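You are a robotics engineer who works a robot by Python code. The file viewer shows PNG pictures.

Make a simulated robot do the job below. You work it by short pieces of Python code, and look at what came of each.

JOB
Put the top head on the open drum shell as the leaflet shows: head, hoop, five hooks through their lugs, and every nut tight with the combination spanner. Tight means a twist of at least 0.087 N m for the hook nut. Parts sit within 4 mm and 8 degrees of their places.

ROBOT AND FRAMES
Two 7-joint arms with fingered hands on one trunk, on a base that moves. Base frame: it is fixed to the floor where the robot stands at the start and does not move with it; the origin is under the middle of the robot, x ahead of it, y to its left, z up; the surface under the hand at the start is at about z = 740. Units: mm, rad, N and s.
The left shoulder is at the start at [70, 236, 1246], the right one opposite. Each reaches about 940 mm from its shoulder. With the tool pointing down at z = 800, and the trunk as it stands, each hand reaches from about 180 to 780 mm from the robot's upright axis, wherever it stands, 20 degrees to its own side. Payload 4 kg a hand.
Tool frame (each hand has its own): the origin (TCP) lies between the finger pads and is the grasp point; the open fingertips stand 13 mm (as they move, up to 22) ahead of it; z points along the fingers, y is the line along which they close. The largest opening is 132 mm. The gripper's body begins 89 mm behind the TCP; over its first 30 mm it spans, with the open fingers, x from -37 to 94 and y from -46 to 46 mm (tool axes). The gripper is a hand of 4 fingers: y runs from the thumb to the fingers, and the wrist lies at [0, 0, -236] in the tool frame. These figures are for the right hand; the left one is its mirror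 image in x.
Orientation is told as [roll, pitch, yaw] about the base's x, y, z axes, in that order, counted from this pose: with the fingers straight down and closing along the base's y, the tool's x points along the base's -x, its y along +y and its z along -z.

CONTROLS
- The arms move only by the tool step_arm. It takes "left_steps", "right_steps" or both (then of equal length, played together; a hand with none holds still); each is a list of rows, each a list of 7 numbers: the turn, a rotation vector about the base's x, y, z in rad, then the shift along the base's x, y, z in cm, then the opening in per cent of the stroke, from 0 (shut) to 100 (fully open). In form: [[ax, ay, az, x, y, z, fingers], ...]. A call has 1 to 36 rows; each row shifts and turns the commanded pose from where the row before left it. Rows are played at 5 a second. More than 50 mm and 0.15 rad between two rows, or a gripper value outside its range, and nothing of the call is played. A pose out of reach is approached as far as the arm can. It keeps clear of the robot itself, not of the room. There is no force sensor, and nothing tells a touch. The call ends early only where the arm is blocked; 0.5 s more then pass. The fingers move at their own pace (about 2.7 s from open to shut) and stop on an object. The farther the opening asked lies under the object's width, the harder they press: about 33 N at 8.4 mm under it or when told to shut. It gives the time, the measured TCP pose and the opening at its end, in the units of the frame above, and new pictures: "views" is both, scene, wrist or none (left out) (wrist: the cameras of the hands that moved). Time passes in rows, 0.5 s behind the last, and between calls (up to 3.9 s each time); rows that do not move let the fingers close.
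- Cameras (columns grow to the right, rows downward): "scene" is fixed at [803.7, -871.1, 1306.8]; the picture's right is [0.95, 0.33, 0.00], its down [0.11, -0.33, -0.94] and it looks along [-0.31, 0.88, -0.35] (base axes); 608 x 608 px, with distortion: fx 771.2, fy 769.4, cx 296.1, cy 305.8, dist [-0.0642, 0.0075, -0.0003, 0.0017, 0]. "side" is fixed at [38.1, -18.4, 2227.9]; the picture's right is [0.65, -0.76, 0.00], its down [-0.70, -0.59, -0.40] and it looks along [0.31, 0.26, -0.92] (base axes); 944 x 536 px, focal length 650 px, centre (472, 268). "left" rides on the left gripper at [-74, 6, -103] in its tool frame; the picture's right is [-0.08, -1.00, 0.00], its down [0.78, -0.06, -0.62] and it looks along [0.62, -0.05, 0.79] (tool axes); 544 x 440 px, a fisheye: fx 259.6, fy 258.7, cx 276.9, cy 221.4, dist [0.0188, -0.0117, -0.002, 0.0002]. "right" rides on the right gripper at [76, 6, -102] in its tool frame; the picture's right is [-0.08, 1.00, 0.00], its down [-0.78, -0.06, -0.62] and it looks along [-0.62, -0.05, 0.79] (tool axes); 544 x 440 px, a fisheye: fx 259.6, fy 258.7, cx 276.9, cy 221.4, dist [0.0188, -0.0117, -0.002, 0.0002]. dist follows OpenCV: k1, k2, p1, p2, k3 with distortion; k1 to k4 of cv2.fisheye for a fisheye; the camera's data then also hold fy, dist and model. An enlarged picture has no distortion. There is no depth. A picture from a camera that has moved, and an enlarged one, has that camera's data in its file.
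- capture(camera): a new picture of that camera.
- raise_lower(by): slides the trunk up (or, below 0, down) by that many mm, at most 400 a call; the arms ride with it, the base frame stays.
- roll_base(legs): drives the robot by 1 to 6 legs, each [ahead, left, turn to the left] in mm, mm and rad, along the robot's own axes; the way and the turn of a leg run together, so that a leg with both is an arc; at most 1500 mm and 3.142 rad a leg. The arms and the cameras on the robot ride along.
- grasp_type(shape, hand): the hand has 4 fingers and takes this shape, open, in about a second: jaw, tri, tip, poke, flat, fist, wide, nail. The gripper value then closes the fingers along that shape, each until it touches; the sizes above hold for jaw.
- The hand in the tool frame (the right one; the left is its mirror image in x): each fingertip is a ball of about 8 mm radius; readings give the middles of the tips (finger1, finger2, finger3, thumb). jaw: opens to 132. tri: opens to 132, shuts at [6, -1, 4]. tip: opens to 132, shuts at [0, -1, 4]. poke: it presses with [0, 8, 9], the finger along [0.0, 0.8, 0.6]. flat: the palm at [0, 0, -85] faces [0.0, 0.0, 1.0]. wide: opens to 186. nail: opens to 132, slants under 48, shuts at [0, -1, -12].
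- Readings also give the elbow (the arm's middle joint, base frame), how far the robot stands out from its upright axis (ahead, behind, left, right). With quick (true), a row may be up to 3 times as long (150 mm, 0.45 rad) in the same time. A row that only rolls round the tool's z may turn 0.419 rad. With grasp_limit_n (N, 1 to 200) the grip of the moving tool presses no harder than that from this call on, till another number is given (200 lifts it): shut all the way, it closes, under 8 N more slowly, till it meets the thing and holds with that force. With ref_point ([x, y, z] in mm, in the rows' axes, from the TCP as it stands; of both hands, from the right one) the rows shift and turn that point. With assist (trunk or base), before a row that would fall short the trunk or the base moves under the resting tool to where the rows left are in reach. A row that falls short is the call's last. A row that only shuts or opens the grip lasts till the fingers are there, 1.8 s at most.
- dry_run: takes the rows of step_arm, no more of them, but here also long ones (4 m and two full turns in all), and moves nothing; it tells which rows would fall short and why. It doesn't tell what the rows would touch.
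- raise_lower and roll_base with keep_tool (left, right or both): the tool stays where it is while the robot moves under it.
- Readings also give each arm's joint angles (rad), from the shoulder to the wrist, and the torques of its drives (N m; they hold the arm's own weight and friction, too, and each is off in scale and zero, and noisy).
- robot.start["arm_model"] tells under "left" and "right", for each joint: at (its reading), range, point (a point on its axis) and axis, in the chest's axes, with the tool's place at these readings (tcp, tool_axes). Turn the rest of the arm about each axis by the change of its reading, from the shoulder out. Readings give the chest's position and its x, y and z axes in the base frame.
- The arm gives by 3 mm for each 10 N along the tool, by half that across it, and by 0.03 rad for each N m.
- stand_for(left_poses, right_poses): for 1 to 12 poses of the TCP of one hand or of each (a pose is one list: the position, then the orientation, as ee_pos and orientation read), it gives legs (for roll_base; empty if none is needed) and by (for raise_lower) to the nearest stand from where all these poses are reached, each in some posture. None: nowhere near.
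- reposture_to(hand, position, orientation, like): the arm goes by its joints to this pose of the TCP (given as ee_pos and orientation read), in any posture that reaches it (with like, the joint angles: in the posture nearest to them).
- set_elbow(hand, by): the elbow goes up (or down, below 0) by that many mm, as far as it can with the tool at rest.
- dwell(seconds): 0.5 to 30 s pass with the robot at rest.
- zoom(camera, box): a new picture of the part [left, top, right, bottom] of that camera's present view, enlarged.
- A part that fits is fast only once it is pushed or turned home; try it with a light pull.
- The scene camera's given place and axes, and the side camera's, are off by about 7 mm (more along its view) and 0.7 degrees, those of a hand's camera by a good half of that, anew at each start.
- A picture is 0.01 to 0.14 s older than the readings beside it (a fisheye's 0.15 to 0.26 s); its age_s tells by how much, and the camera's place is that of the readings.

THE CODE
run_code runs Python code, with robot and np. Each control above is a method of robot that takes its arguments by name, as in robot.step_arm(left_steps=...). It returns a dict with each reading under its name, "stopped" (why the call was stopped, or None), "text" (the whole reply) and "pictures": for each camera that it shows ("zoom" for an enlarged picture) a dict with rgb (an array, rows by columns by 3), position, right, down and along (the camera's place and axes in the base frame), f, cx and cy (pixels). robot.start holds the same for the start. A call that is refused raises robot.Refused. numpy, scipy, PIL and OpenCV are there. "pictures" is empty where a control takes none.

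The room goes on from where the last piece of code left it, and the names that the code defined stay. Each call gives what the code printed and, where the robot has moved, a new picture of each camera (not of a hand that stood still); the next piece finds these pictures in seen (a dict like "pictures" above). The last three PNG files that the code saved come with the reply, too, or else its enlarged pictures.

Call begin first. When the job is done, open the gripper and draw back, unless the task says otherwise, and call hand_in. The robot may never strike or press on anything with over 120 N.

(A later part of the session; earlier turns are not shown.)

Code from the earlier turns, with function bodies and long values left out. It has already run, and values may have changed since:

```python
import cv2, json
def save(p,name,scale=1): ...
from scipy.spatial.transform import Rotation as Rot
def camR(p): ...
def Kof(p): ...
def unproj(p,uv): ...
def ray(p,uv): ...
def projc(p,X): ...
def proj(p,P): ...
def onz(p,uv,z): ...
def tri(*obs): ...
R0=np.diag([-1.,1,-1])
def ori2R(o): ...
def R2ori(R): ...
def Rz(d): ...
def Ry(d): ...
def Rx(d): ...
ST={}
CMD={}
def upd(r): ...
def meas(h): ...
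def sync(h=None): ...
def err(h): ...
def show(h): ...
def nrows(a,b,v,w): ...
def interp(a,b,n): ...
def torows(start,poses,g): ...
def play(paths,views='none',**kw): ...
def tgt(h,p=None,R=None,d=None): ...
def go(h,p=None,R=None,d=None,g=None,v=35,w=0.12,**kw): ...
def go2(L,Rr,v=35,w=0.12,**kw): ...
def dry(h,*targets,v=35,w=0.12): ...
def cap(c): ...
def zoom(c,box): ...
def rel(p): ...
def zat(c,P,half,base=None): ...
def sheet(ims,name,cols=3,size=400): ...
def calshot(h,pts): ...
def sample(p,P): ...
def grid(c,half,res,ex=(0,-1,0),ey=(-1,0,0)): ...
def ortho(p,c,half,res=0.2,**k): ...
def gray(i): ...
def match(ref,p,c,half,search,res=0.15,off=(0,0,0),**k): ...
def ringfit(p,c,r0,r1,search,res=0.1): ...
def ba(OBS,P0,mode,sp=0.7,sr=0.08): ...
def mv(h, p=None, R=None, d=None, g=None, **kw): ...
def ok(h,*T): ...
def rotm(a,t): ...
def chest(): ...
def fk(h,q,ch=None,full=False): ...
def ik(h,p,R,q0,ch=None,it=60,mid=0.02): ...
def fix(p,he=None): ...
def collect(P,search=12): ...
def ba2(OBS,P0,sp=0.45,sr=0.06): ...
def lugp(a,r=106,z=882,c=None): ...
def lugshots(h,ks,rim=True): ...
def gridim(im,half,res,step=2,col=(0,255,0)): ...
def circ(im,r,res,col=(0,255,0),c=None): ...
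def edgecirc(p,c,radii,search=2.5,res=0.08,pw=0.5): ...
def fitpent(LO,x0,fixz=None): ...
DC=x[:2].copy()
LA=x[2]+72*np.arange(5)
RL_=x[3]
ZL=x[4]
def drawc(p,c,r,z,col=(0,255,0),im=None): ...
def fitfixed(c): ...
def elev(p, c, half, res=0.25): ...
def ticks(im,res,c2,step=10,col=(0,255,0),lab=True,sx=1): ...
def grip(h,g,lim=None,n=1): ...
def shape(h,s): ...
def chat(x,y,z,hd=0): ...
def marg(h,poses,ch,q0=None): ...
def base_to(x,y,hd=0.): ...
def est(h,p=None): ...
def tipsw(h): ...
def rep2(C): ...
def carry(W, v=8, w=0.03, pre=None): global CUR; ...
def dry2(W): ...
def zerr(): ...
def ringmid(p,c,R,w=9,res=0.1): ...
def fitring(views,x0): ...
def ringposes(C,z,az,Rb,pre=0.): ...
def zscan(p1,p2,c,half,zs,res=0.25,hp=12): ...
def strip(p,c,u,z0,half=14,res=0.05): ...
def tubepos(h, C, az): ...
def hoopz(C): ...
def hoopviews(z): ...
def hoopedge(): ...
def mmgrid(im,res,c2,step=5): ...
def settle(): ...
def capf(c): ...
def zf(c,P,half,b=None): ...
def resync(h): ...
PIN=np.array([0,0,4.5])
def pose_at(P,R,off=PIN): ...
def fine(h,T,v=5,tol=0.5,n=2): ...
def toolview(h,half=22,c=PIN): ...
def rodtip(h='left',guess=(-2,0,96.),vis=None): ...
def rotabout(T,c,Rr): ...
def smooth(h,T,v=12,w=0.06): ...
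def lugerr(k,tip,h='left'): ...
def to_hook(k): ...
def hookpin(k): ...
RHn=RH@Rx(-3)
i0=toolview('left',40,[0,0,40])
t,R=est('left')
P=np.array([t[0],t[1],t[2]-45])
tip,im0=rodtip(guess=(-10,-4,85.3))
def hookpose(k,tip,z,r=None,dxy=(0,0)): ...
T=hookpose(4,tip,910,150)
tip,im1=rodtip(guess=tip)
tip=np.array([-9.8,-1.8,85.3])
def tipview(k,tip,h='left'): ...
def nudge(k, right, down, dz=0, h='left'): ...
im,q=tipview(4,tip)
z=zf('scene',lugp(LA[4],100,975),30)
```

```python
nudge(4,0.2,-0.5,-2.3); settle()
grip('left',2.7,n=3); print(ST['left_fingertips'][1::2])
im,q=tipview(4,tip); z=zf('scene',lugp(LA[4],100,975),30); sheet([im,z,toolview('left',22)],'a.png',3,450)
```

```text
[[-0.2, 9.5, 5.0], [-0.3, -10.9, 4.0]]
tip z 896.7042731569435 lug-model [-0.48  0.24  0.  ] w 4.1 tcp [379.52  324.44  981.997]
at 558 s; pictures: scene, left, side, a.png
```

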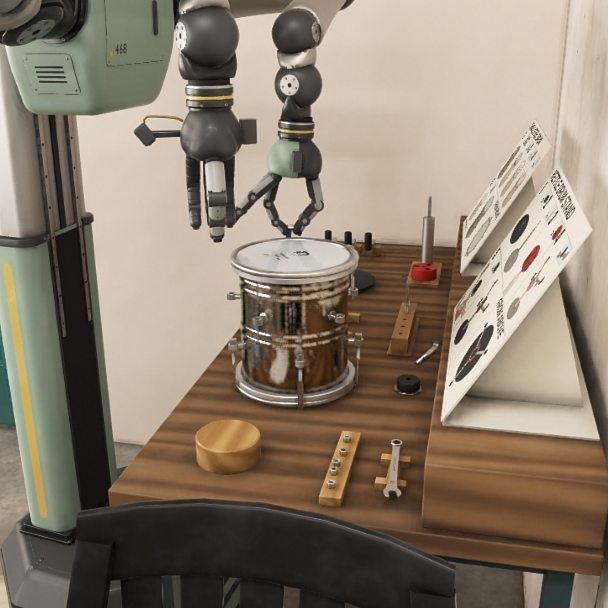

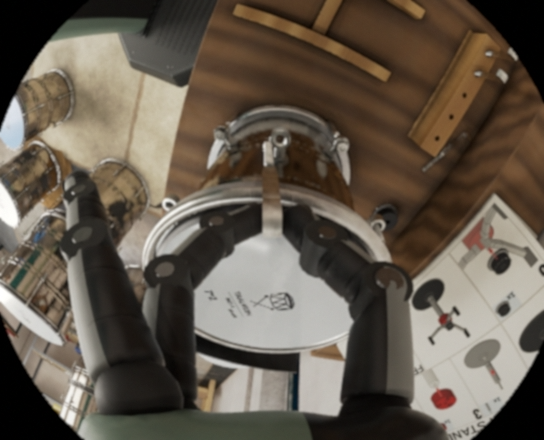

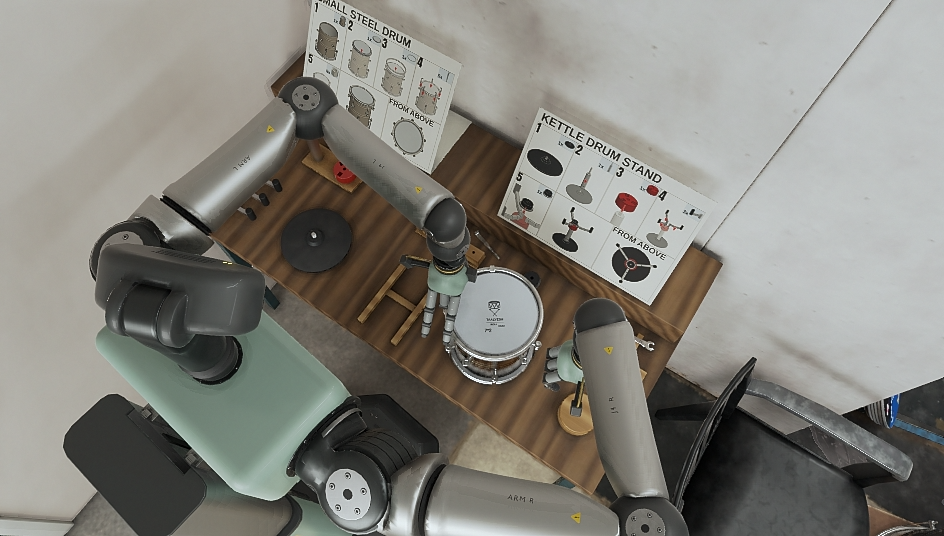

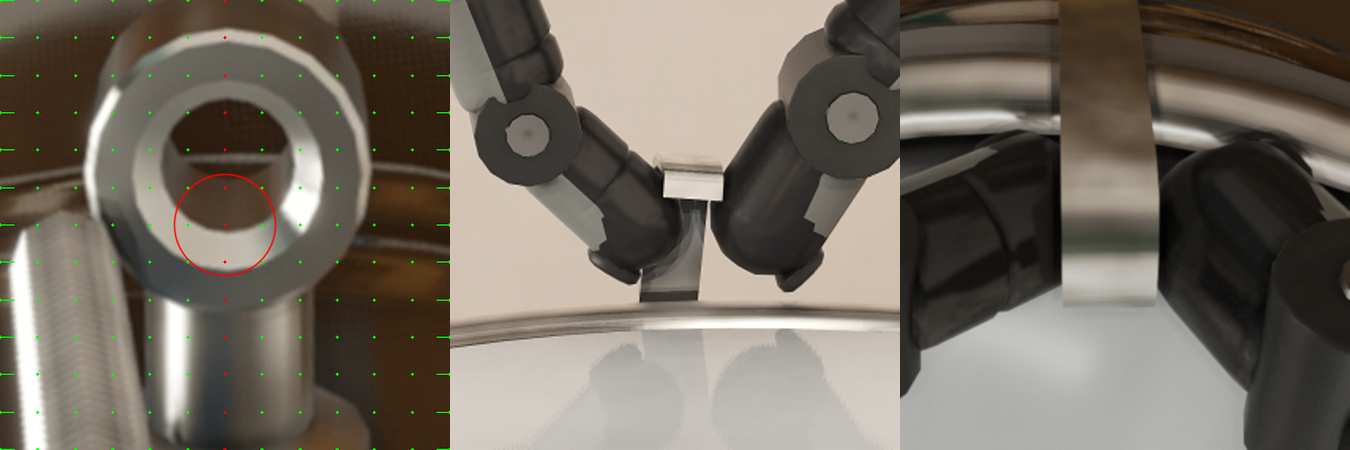

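```python
k=4; u=Rz(LA[k])@np.array([1.,0,0]); w=Rz(LA[k])@np.array([0,1.,0])
T=CMD['left']; c=T[0]+T[1]@PIN
T=rotabout(T,c,Rot.from_rotvec(w*np.radians(7)).as_matrix()); T=(T[0]+u*10-w*8.3+[0,0,1.5],T[1])
smooth('left',T,v=2,w=0.015); settle(); t,R=est('left'); c=t+R@PIN; print('ball',c,np.linalg.norm(c[:2]-DC))
def tipview2(k,ztip,h='left'):
    settle(); t,R=est(h); return tipview(k,R.T@np.array([0,0,ztip-t[2]]),h)
im,q=tipview2(4,c[2]-85); z=zf('scene',lugp(LA[4],100,975),30); sheet([im,z,toolview('left',22)],'a.png',3,450)
```

```text
ball [380.881 337.609 979.076] 108.35345690199213
tip z 894.0755497531903 lug-model [-0.56  0.56  0.  ] w 4.1 tcp [380.883 338.217 983.534]
at 562 s; pictures: scene, left, side, a.png
```

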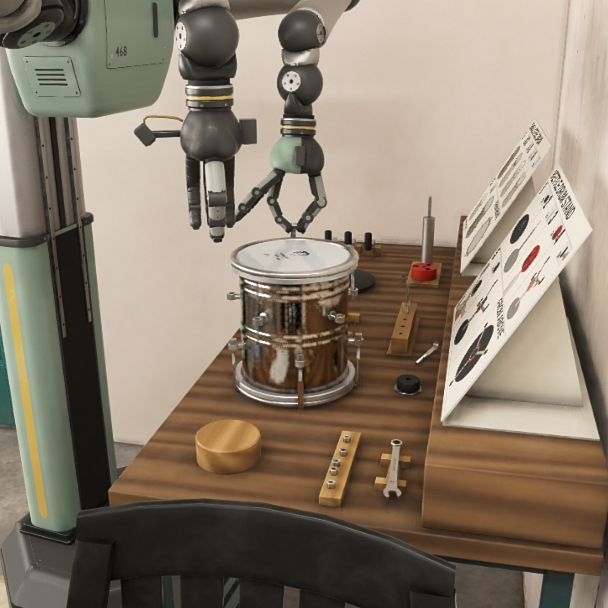

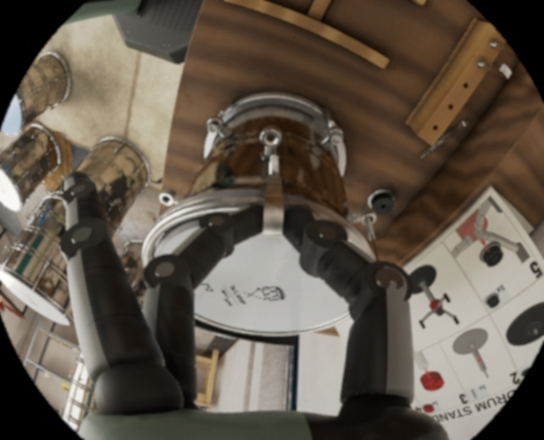

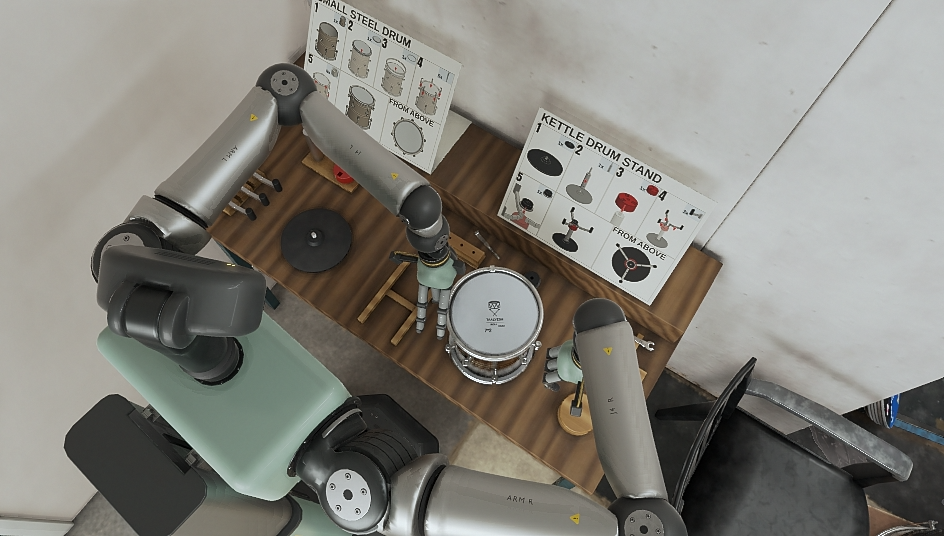

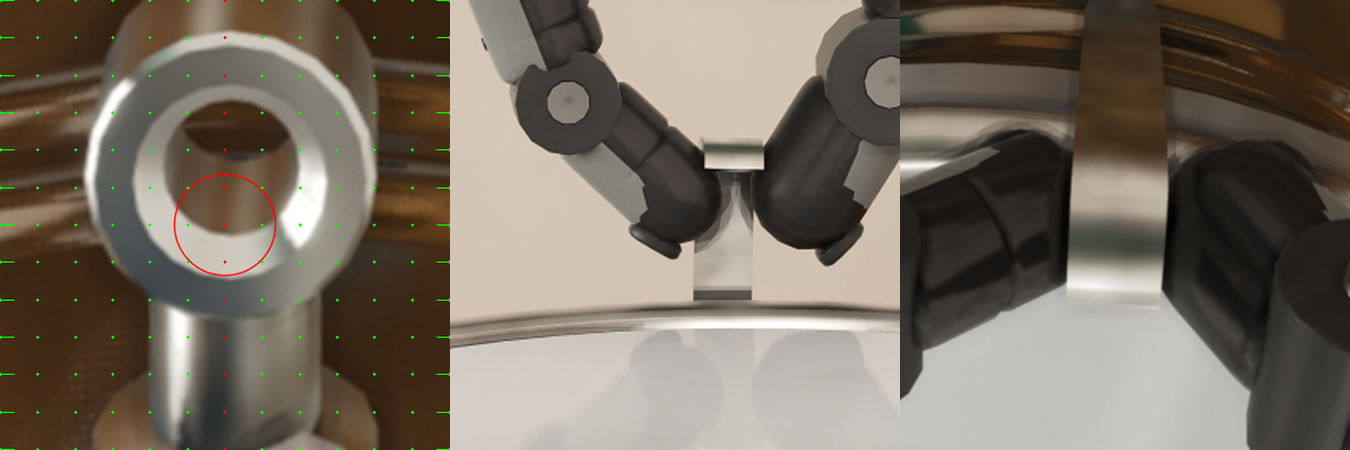

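```python
def tipview(k,ztip,h='left',half=12):
    settle(); t,R=est(h); L=lugp(LA[k],RL_,ZL); v=zf(h,L+[0,0,5],half+10)
    q,s=edgecirc(v,L,[5.25,7.95],search=2.0)
    c=np.array([q[0],q[1],ztip]); u=Rz(LA[k])@np.array([1.,0,0]); w=Rz(LA[k])@np.array([0,1.,0]); res=half/200
    im=ticks(ortho(v,c,half,res,ex=-w,ey=-u),res,0,2 if half<15 else 5,lab=False); im=circ(im,[2.7],res,(255,0,0))
    cb=t+R@PIN
    print('lug-model',q-L,'w',ST[h+'_grip_width'],'ball r,z',np.linalg.norm(cb[:2]-DC),cb[2])
    return im
sheet([tipview(4,894,half=25),zf('side',lugp(LA[4],105,920),45)],'a.png',2,600)
```

```text
lug-model [-0.56  0.56  0.  ] w 4.1 ball r,z 108.35345690199213 979.0755497531903
at 562 s; pictures: a.png
```

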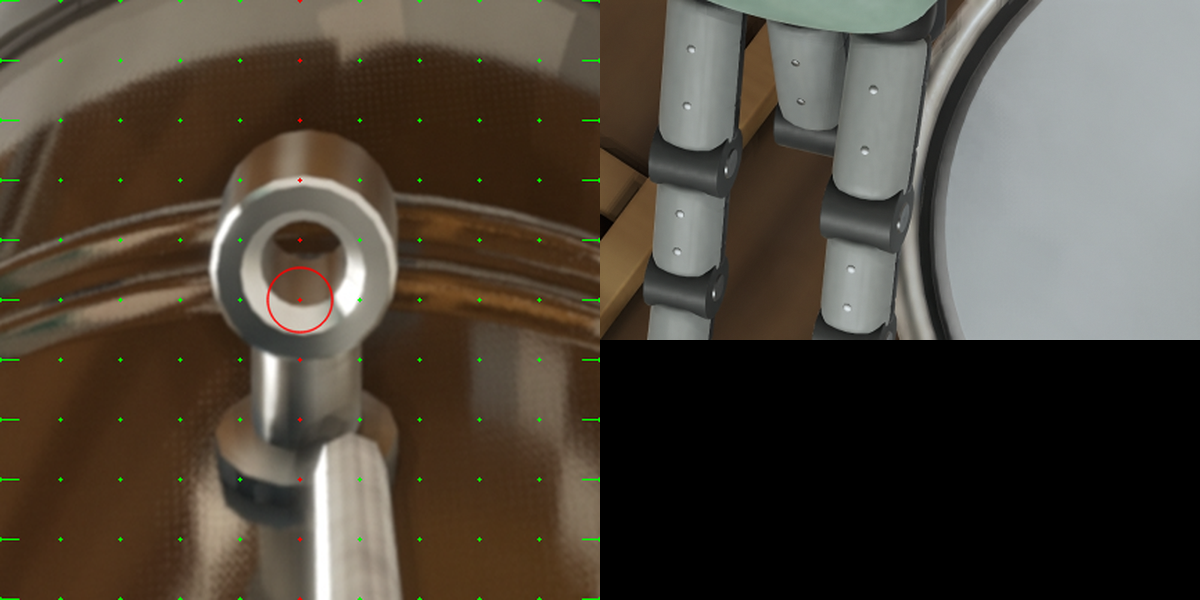

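```python
T=CMD['left']; c=T[0]+T[1]@PIN
T=rotabout(T,c,Rot.from_rotvec(-w*np.radians(7)).as_matrix()); T=(T[0]+u*5+w*4,T[1])
smooth('left',T,v=1.5,w=0.015)
sheet([tipview(4,894,half=25),toolview('left',22)],'a.png',2,500)
```

```text
lug-model [-0.16 -0.56  0.  ] w 4.1 ball r,z 110.99740544465715 978.5646735437577
at 566 s; pictures: scene, left, side, a.png
```

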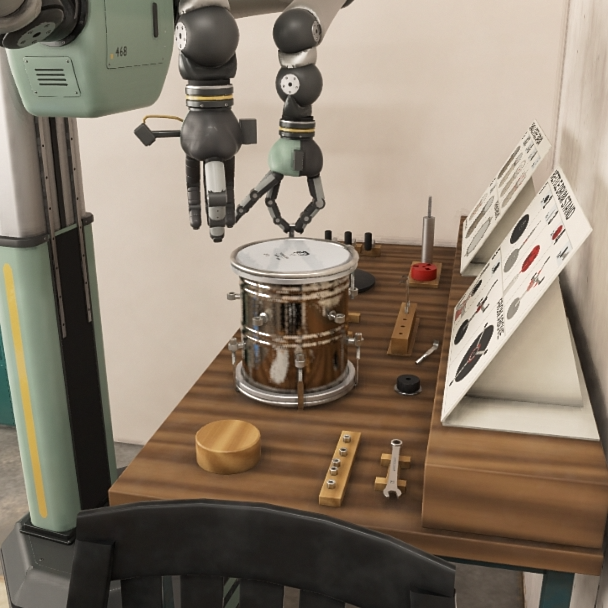

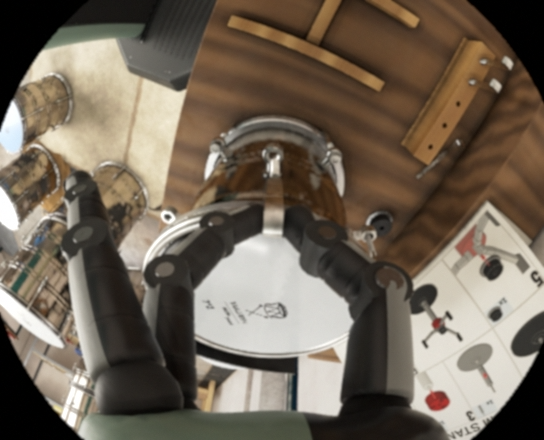

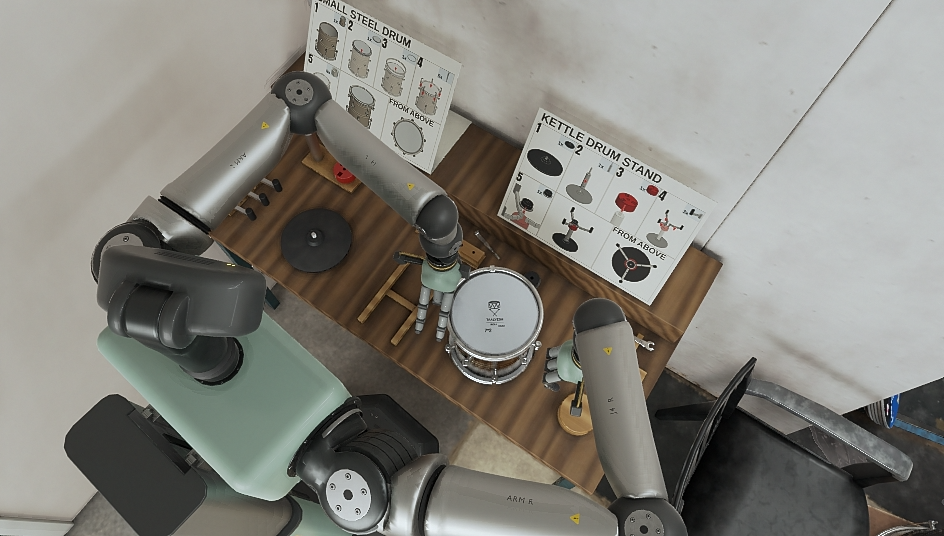

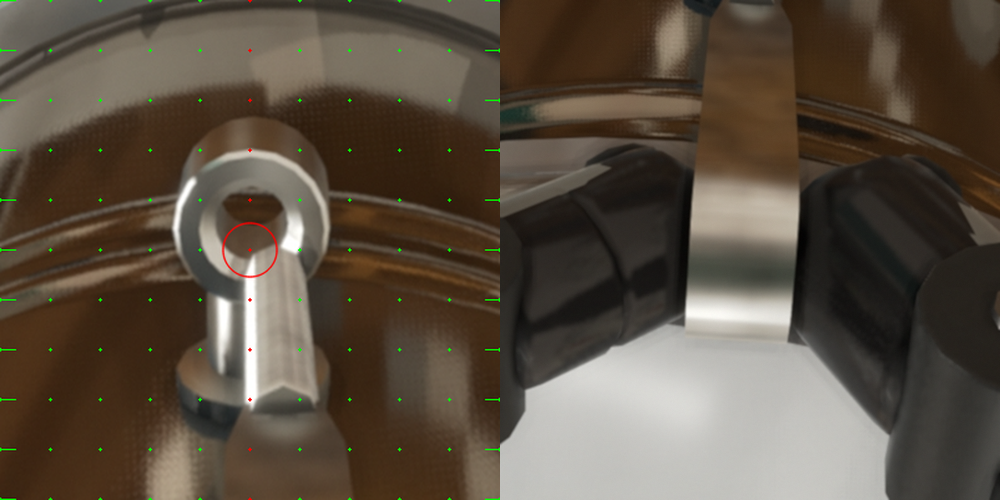

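```python
nudge(4,-2.5,-2.3,-3)
sheet([tipview(4,891),toolview('left',22)],'a.png',2,450)
```

```text
lug-model [-0.88 -0.96  0.  ] w 4.1 ball r,z 113.75669482344651 975.1517381630797
at 567 s; pictures: scene, left, side, a.png
```

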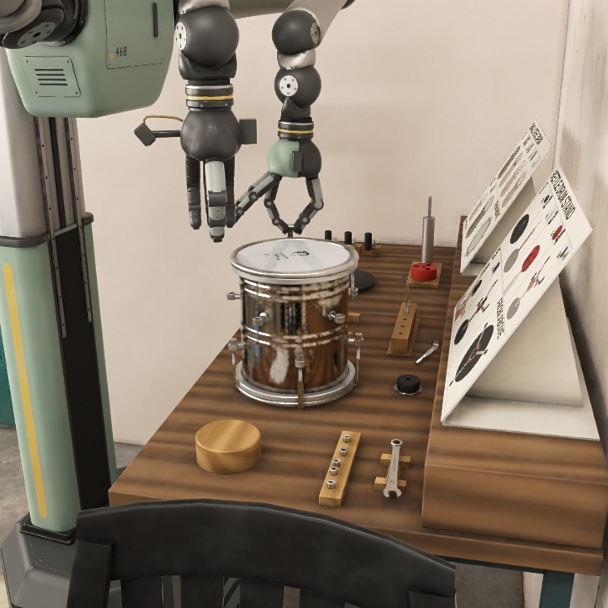

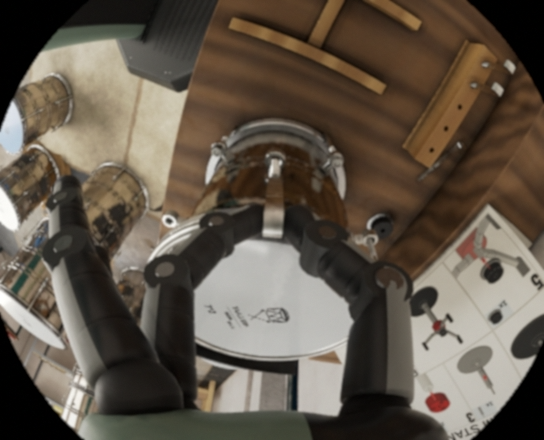

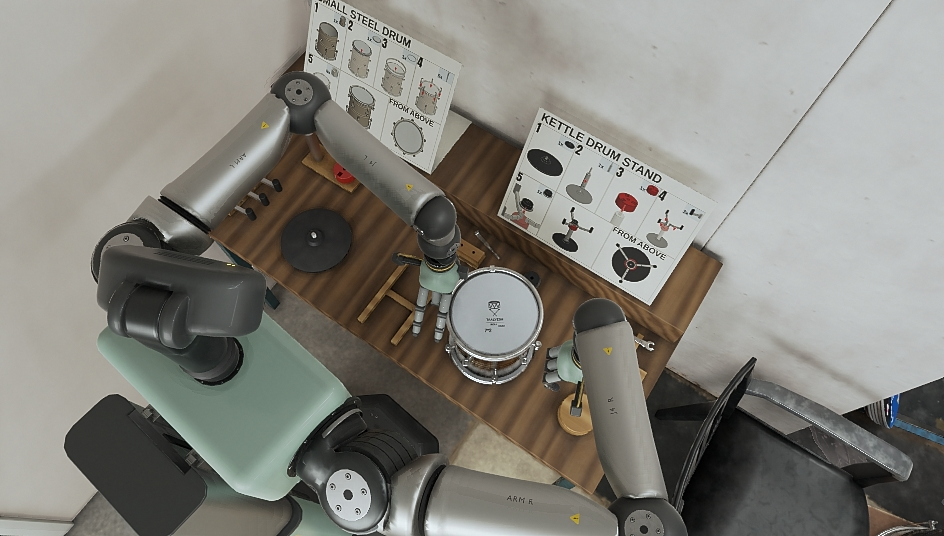

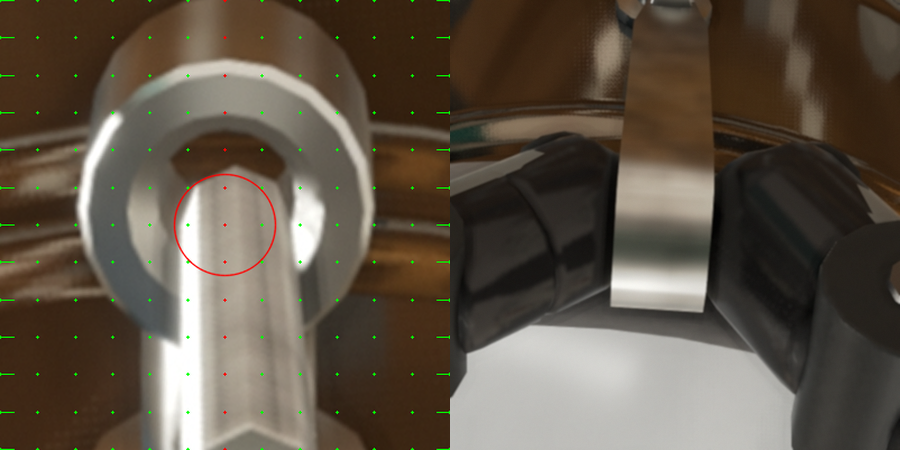

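```python
nudge(4,-0.3,1.2,-7); ims=[tipview(4,889),zf('scene',lugp(LA[4],105,972),25),toolview('left',22)]
grip('left',5.5,n=3); print(ST['left_fingertips'][1::2])
ims+=[tipview(4,889),zf('scene',lugp(LA[4],105,972),25),toolview('left',22)]
sheet(ims,'a.png',3,400)
```

```text
lug-model [0.32 0.16 0.  ] w 4.1 ball r,z 113.61637014086197 967.8517381630797
[[0.0, 11.8, 5.3], [-0.1, -13.9, 4.4]]
lug-model [0.24 0.24 0.  ] w 8.1 ball r,z 113.28239010999006 968.1017381630797
at 571 s; pictures: scene, left, side, a.png
```

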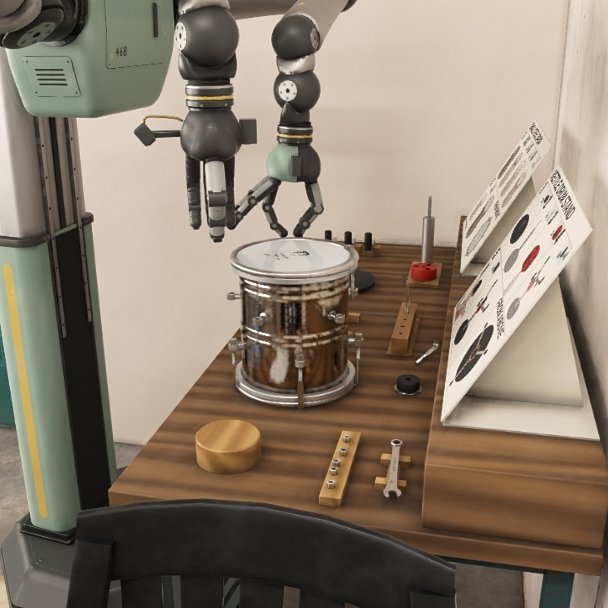

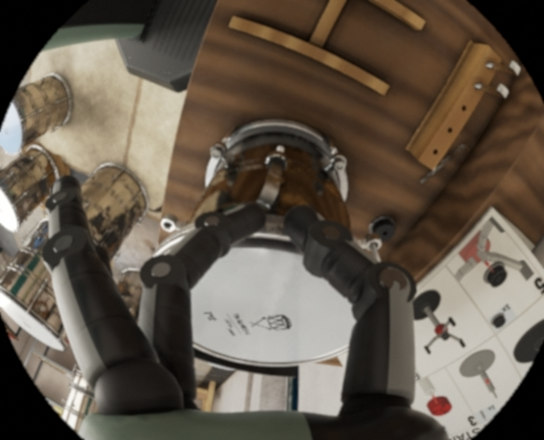

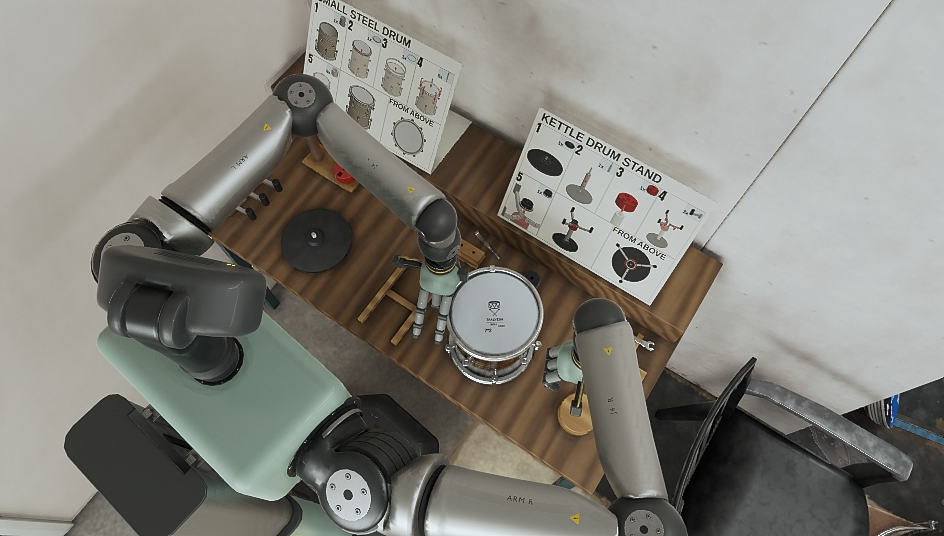

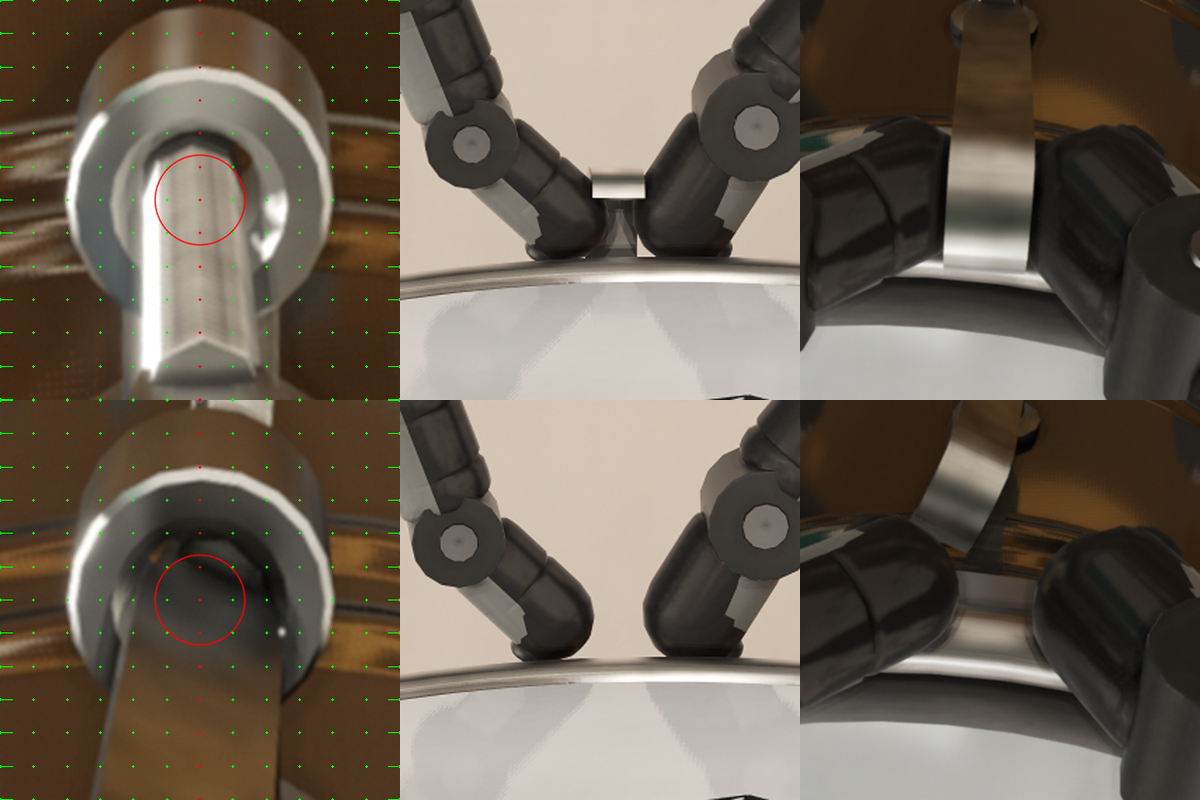

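```python
grip('left',15,n=1); go('left',d=u*15+[0,0,25],v=8)
def radpose(k,r,z,tilt,swing=0,h='left',off=PIN,flip=False,az=None):
    # pinch point at radius r, height z by lug k; hand leans outward by tilt; camera outside (under) unless flip
    a=LA[k] if az is None else az
    yaw0=0 if (h=='left')!=flip else 180
    R=Rz(a+swing)@Ry(tilt)@Rz(yaw0)@R0
    return pose_at(lugp(a,r,z),R,off)
T=radpose(4,150,950,40); print(ok('left',T,radpose(4,110,902,55)))
smooth('left',T,v=15,w=0.08); v1=zf('left',lugp(LA[4],110,905),50)
T=radpose(4,150,950,40,swing=0,az=LA[4]+20); T=(T[0],Rz(25)@T[1]); print(ok('left',T)); smooth('left',T,v=15,w=0.08); v2=zf('left',lugp(LA[4],110,905),50)
sheet([v1,v2],'a.png',2,544); print(v1['position'],v2['position'])
```

```text
True
True
[297.555 486.491 977.707] [190.687 383.867 977.618]
at 580 s; pictures: scene, left, side, a.png
```

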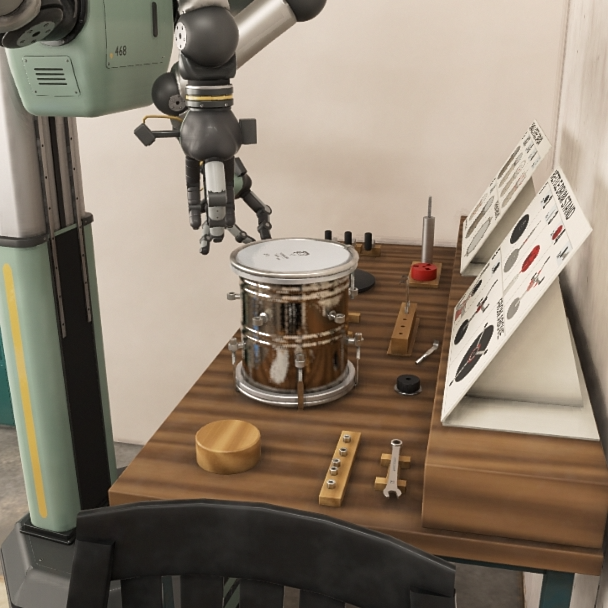

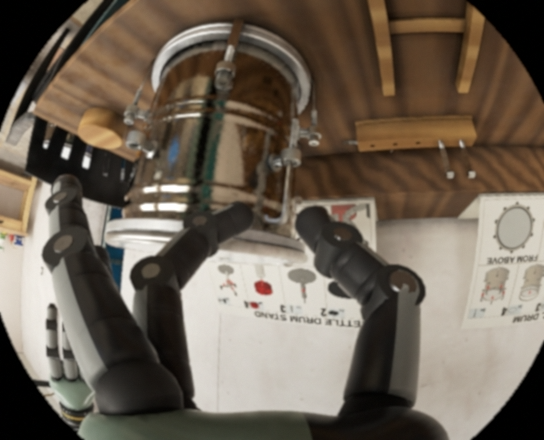

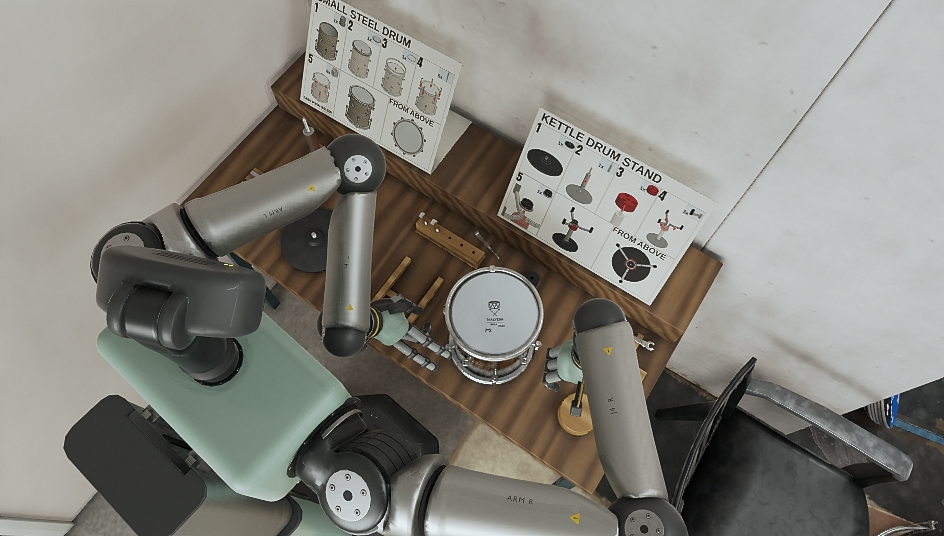

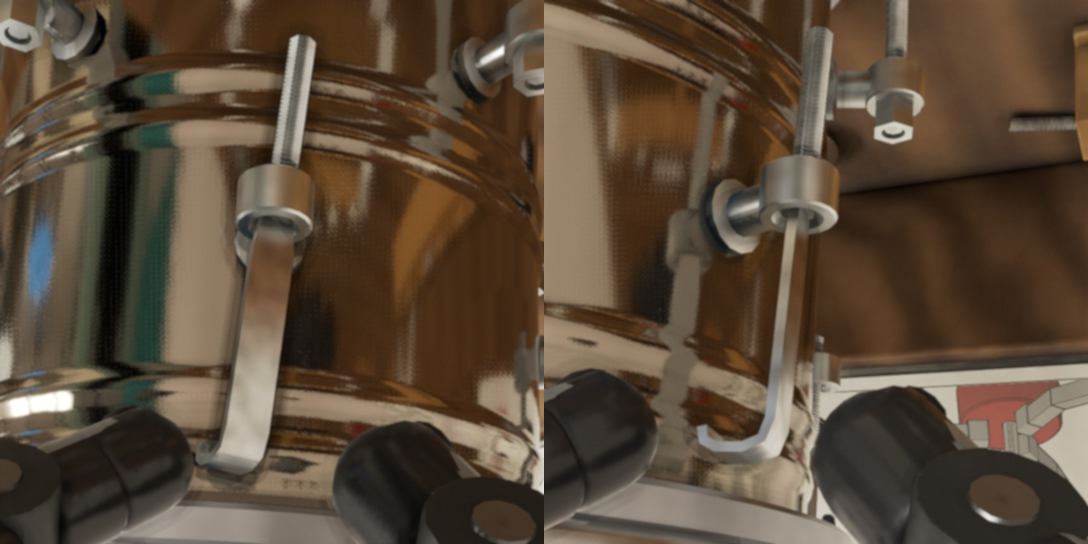

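```python
Sb=tri((v1,(276,228)),(v2,(250,218))); St=tri((v1,(247,440)),(v2,(232,425))); Se=tri((v1,(302,38)),(v2,(275,30))); print(Sb,St,Se)
dS=(St[0]-Se[0]); dS/=dS[2]; print('lean out, tang',np.degrees(dS@u),np.degrees(dS@w))
Pg=Se[0]+dS*(904-Se[0][2]); print(Pg,np.linalg.norm(Pg[:2]-DC))
Rg=Rz(LA[4]-26)@Ry(55)@R0@Rx(-3); ug=Rz(-26)@u
print(ok('left',pose_at(Pg+ug*40+[0,0,20],Rg),pose_at(Pg,Rg)))
grip('left',14,n=1)
smooth('left',pose_at(Pg+ug*40+[0,0,20],Rg),v=15,w=0.08); resync('left')
fine('left',pose_at(Pg+ug*12,Rg),v=6); i0=toolview('left',30)
print(fine('left',pose_at(Pg,Rg),v=3)); sheet([i0,toolview('left',30)],'a.png',2,544)
```

```text
(array([373.382, 331.529, 888.833]), [0.29, 0.29]) (array([370.212, 330.822, 933.666]), [0.63, 0.63]) (array([375.363, 334.401, 845.091]), [0.37, 0.37])
lean out, tang -0.7636243265022367 3.984864470506315
[371.938 332.02  904.   ] 106.45453004584402
True
[-0.576  0.91   0.486]
at 595 s; pictures: scene, left, side, a.png
```

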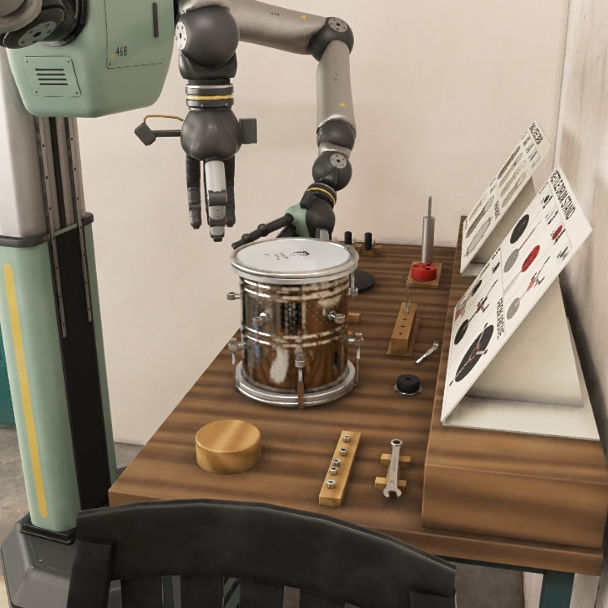

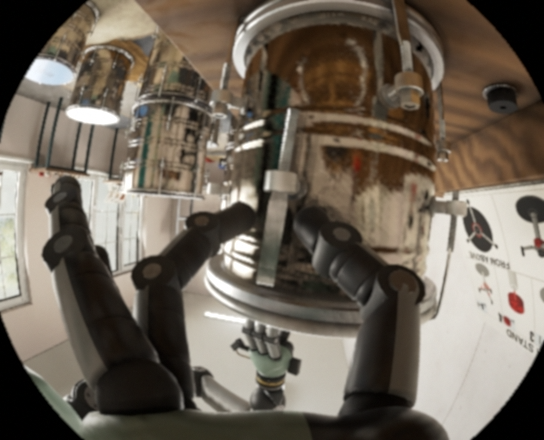

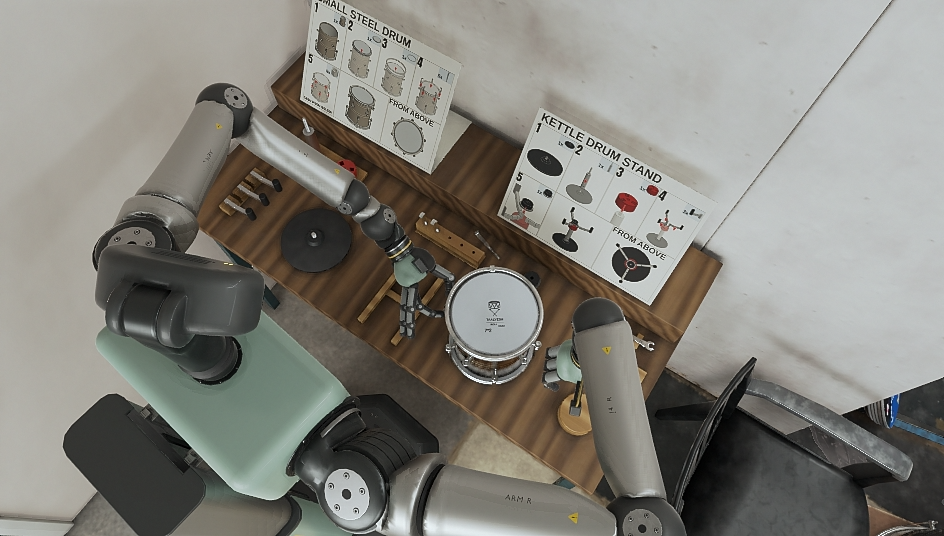

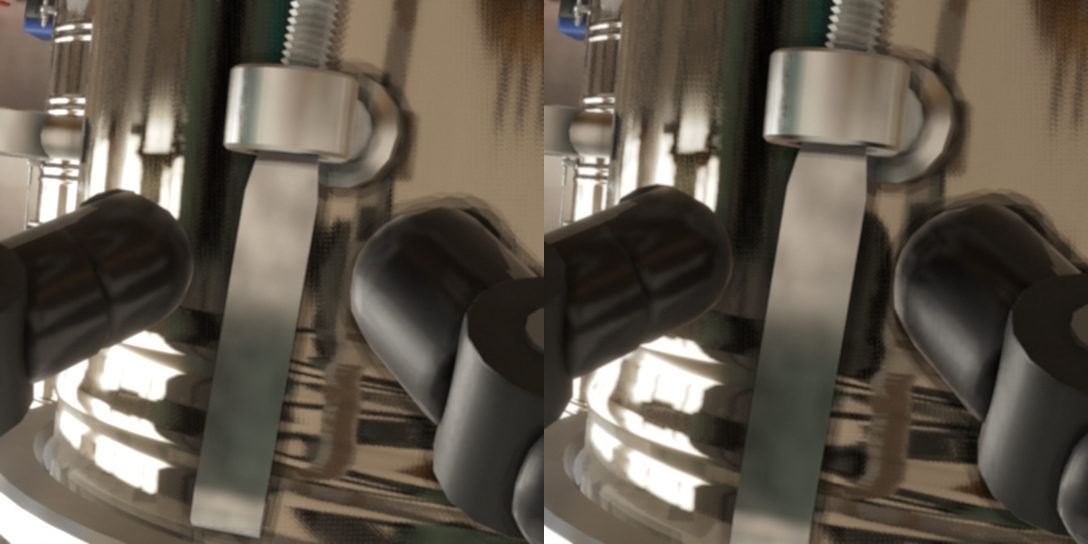

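```python
go('left',d=-ug*0.9,v=1); grip('left',0,lim=3,n=4); print(ST['left_grip_width'],ST['left_fingertips'][1::2]); i0=toolview('left',42)
resync('left')
L4=lugp(LA[4],RL_,884.)+[-0.2,0.1,0]
def hp(lift,lean,swing=0):
    # pinch 20+lift above the lug's middle, hook leaning outward by lean degrees
    Rl=Rot.from_rotvec(w*np.radians(lean)).as_matrix()
    return pose_at(L4+Rl@np.array([0,0,20.+lift]),Rl@Rz(LA[4]+swing)@Ry(55)@R0@Rx(-3))
smooth('left',hp(5,0,-26),v=1.5); smooth('left',hp(6,2,0),v=2,w=0.04); print(ST['left_grip_width'],err('left'))
i1=toolview('left',42); sheet([i0,i1],'a.png',2,544)
```

```text
4.9 [[0.1, 10.9, 5.0], [-0.9, -12.2, 4.4]]
4.7 (array([ 0.471, -0.963, -0.832]), array([-0.156,  0.328, -0.375]))
at 603 s; pictures: scene, left, side, a.png
```

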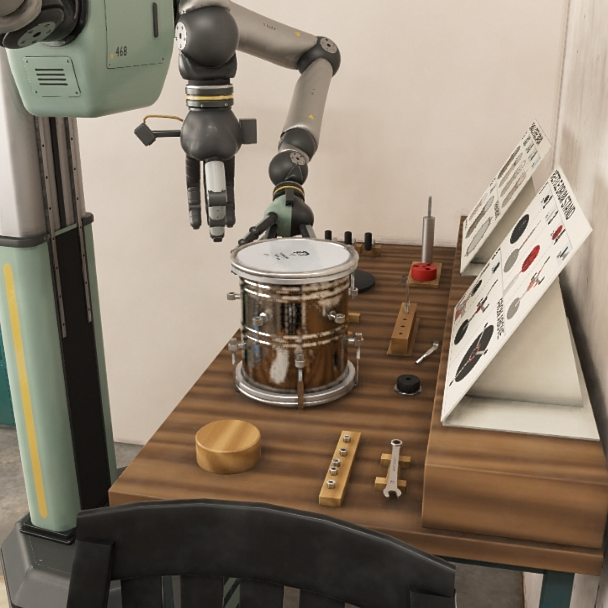

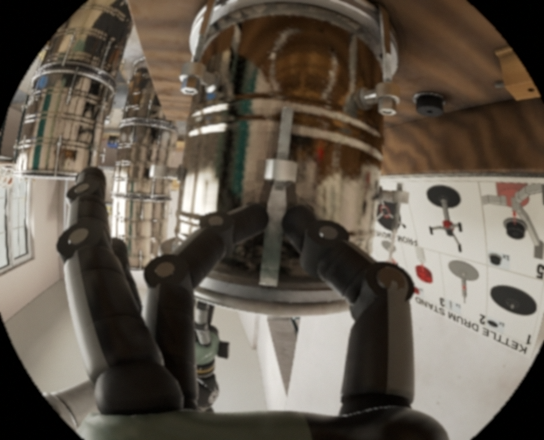

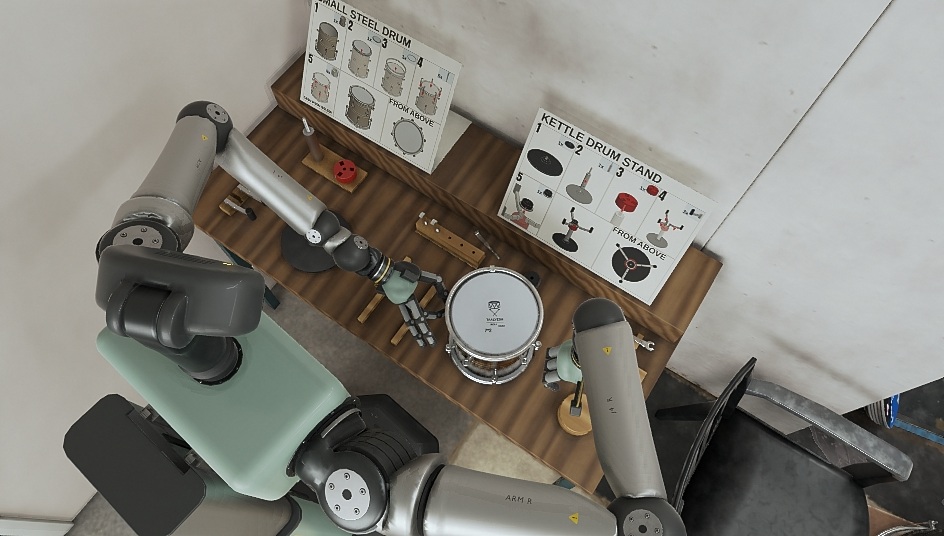

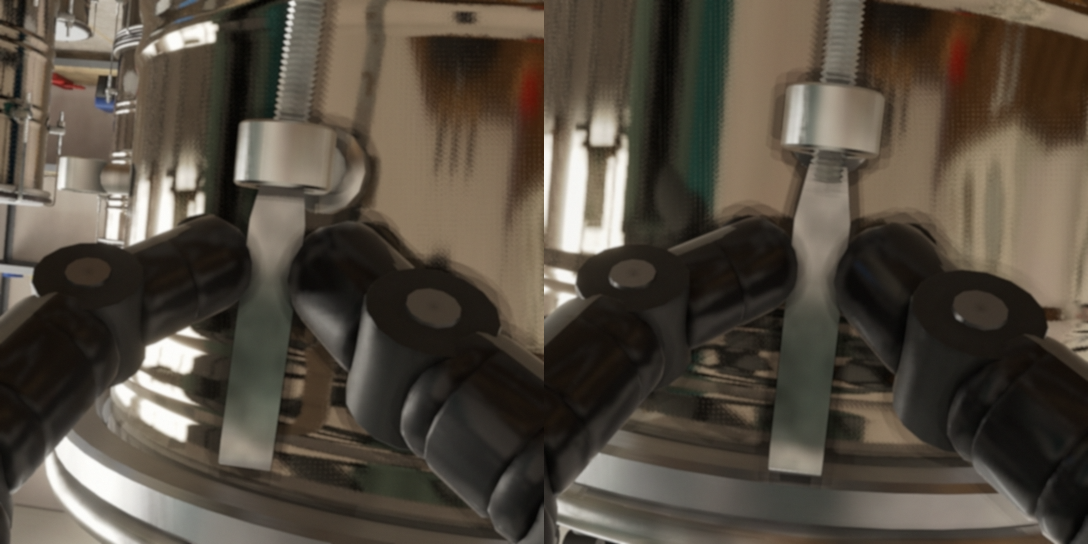

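```python
def topview(k,z,half=16):
    c=lugp(LA[k],106,z); v=zf('side',c,half+8); u=Rz(LA[k])@np.array([1.,0,0]); w=Rz(LA[k])@np.array([0,1.,0]); res=half/200
    return ticks(ortho(v,c,half,res,ex=-w,ey=-u),res,0,5,lab=False)
smooth('left',hp(7,8),v=1.5,w=0.02); settle(); t,R=est('left'); c=t+R@PIN; print(np.linalg.norm(c[:2]-DC),c[2],err('left'))
ims=[topview(4,940),toolview('left',50)]
smooth('left',hp(11,8.5),v=1.5,w=0.02); settle(); t,R=est('left'); c=t+R@PIN; print(np.linalg.norm(c[:2]-DC),c[2],err('left'))
ims+=[topview(4,944),toolview('left',50)]
sheet(ims,'a.png',4,400)
```

```text
109.0369699297675 910.3084408564048 (array([-0.877, -1.483,  0.023]), array([-0.388,  0.241, -0.163]))
109.81496161828206 913.9756675806595 (array([ 0.765, -1.553,  0.135]), array([-0.306,  0.299,  0.012]))
at 608 s; pictures: scene, left, side, a.png
```

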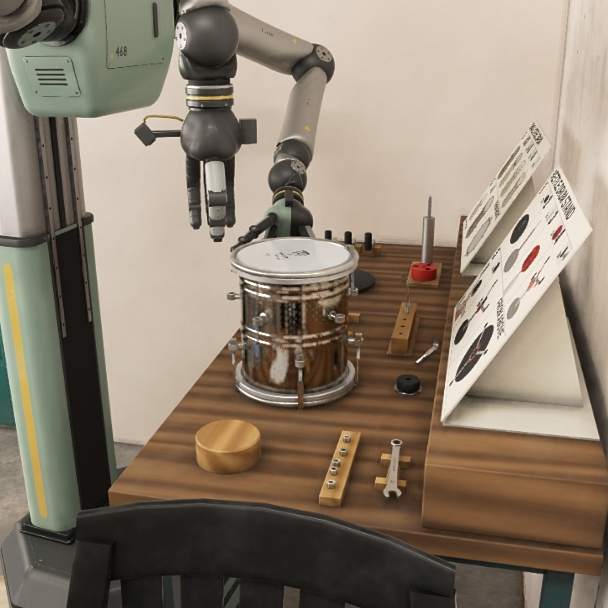

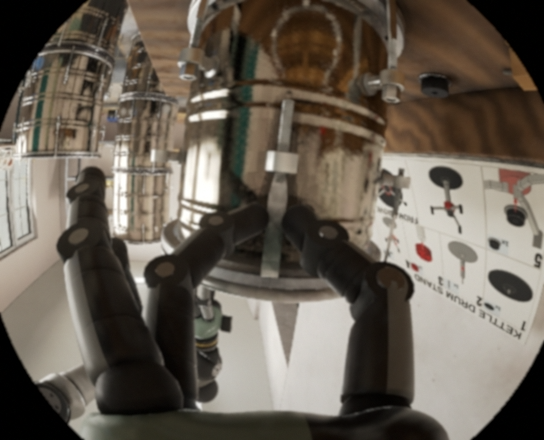

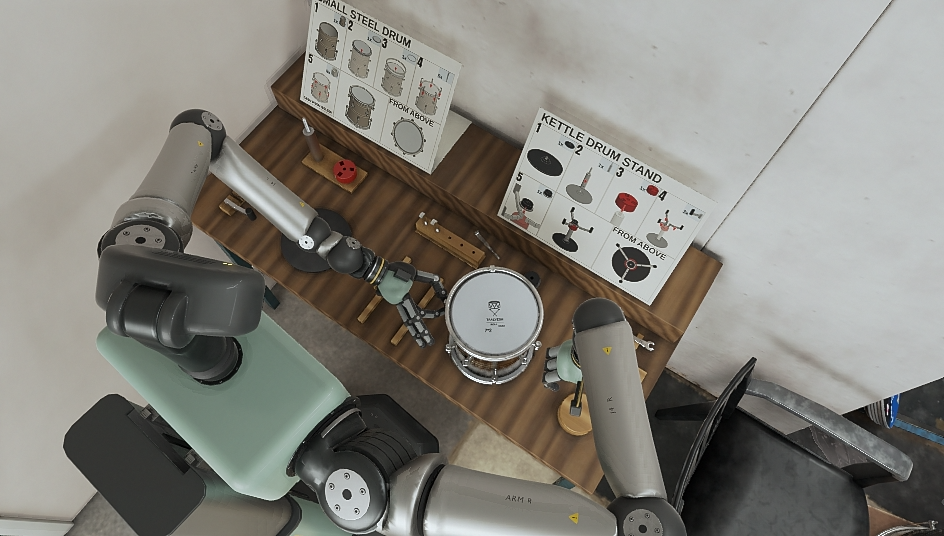

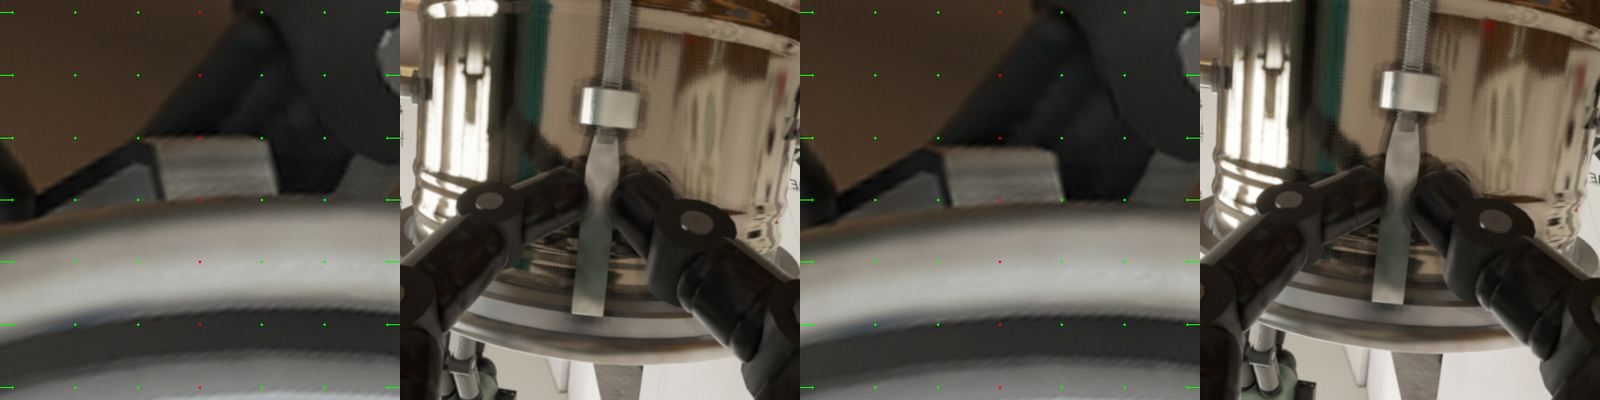

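```python
smooth('left',hp(6,0),v=1.5,w=0.03)
print(ok('left',hp(6,0,33),hp(6,0,-45)))
smooth('left',hp(6,0,33),v=2,w=0.04); print(ST['left_grip_width'],err('left')); i0=toolview('left',50)
go('left',*hp(3.5,0,33),v=1); grip('left',13,n=2); i1=toolview('left',50)
smooth('left',hp(1,0,-30),v=2,w=0.06); i2=toolview('left',50)
sheet([i0,i1,i2],'a.png',3,500)
```

```text
True
1.7 (array([-0.855, -2.399, -0.878]), array([-0.073, -0.369, -0.639]))
at 625 s; pictures: scene, left, side, a.png
```

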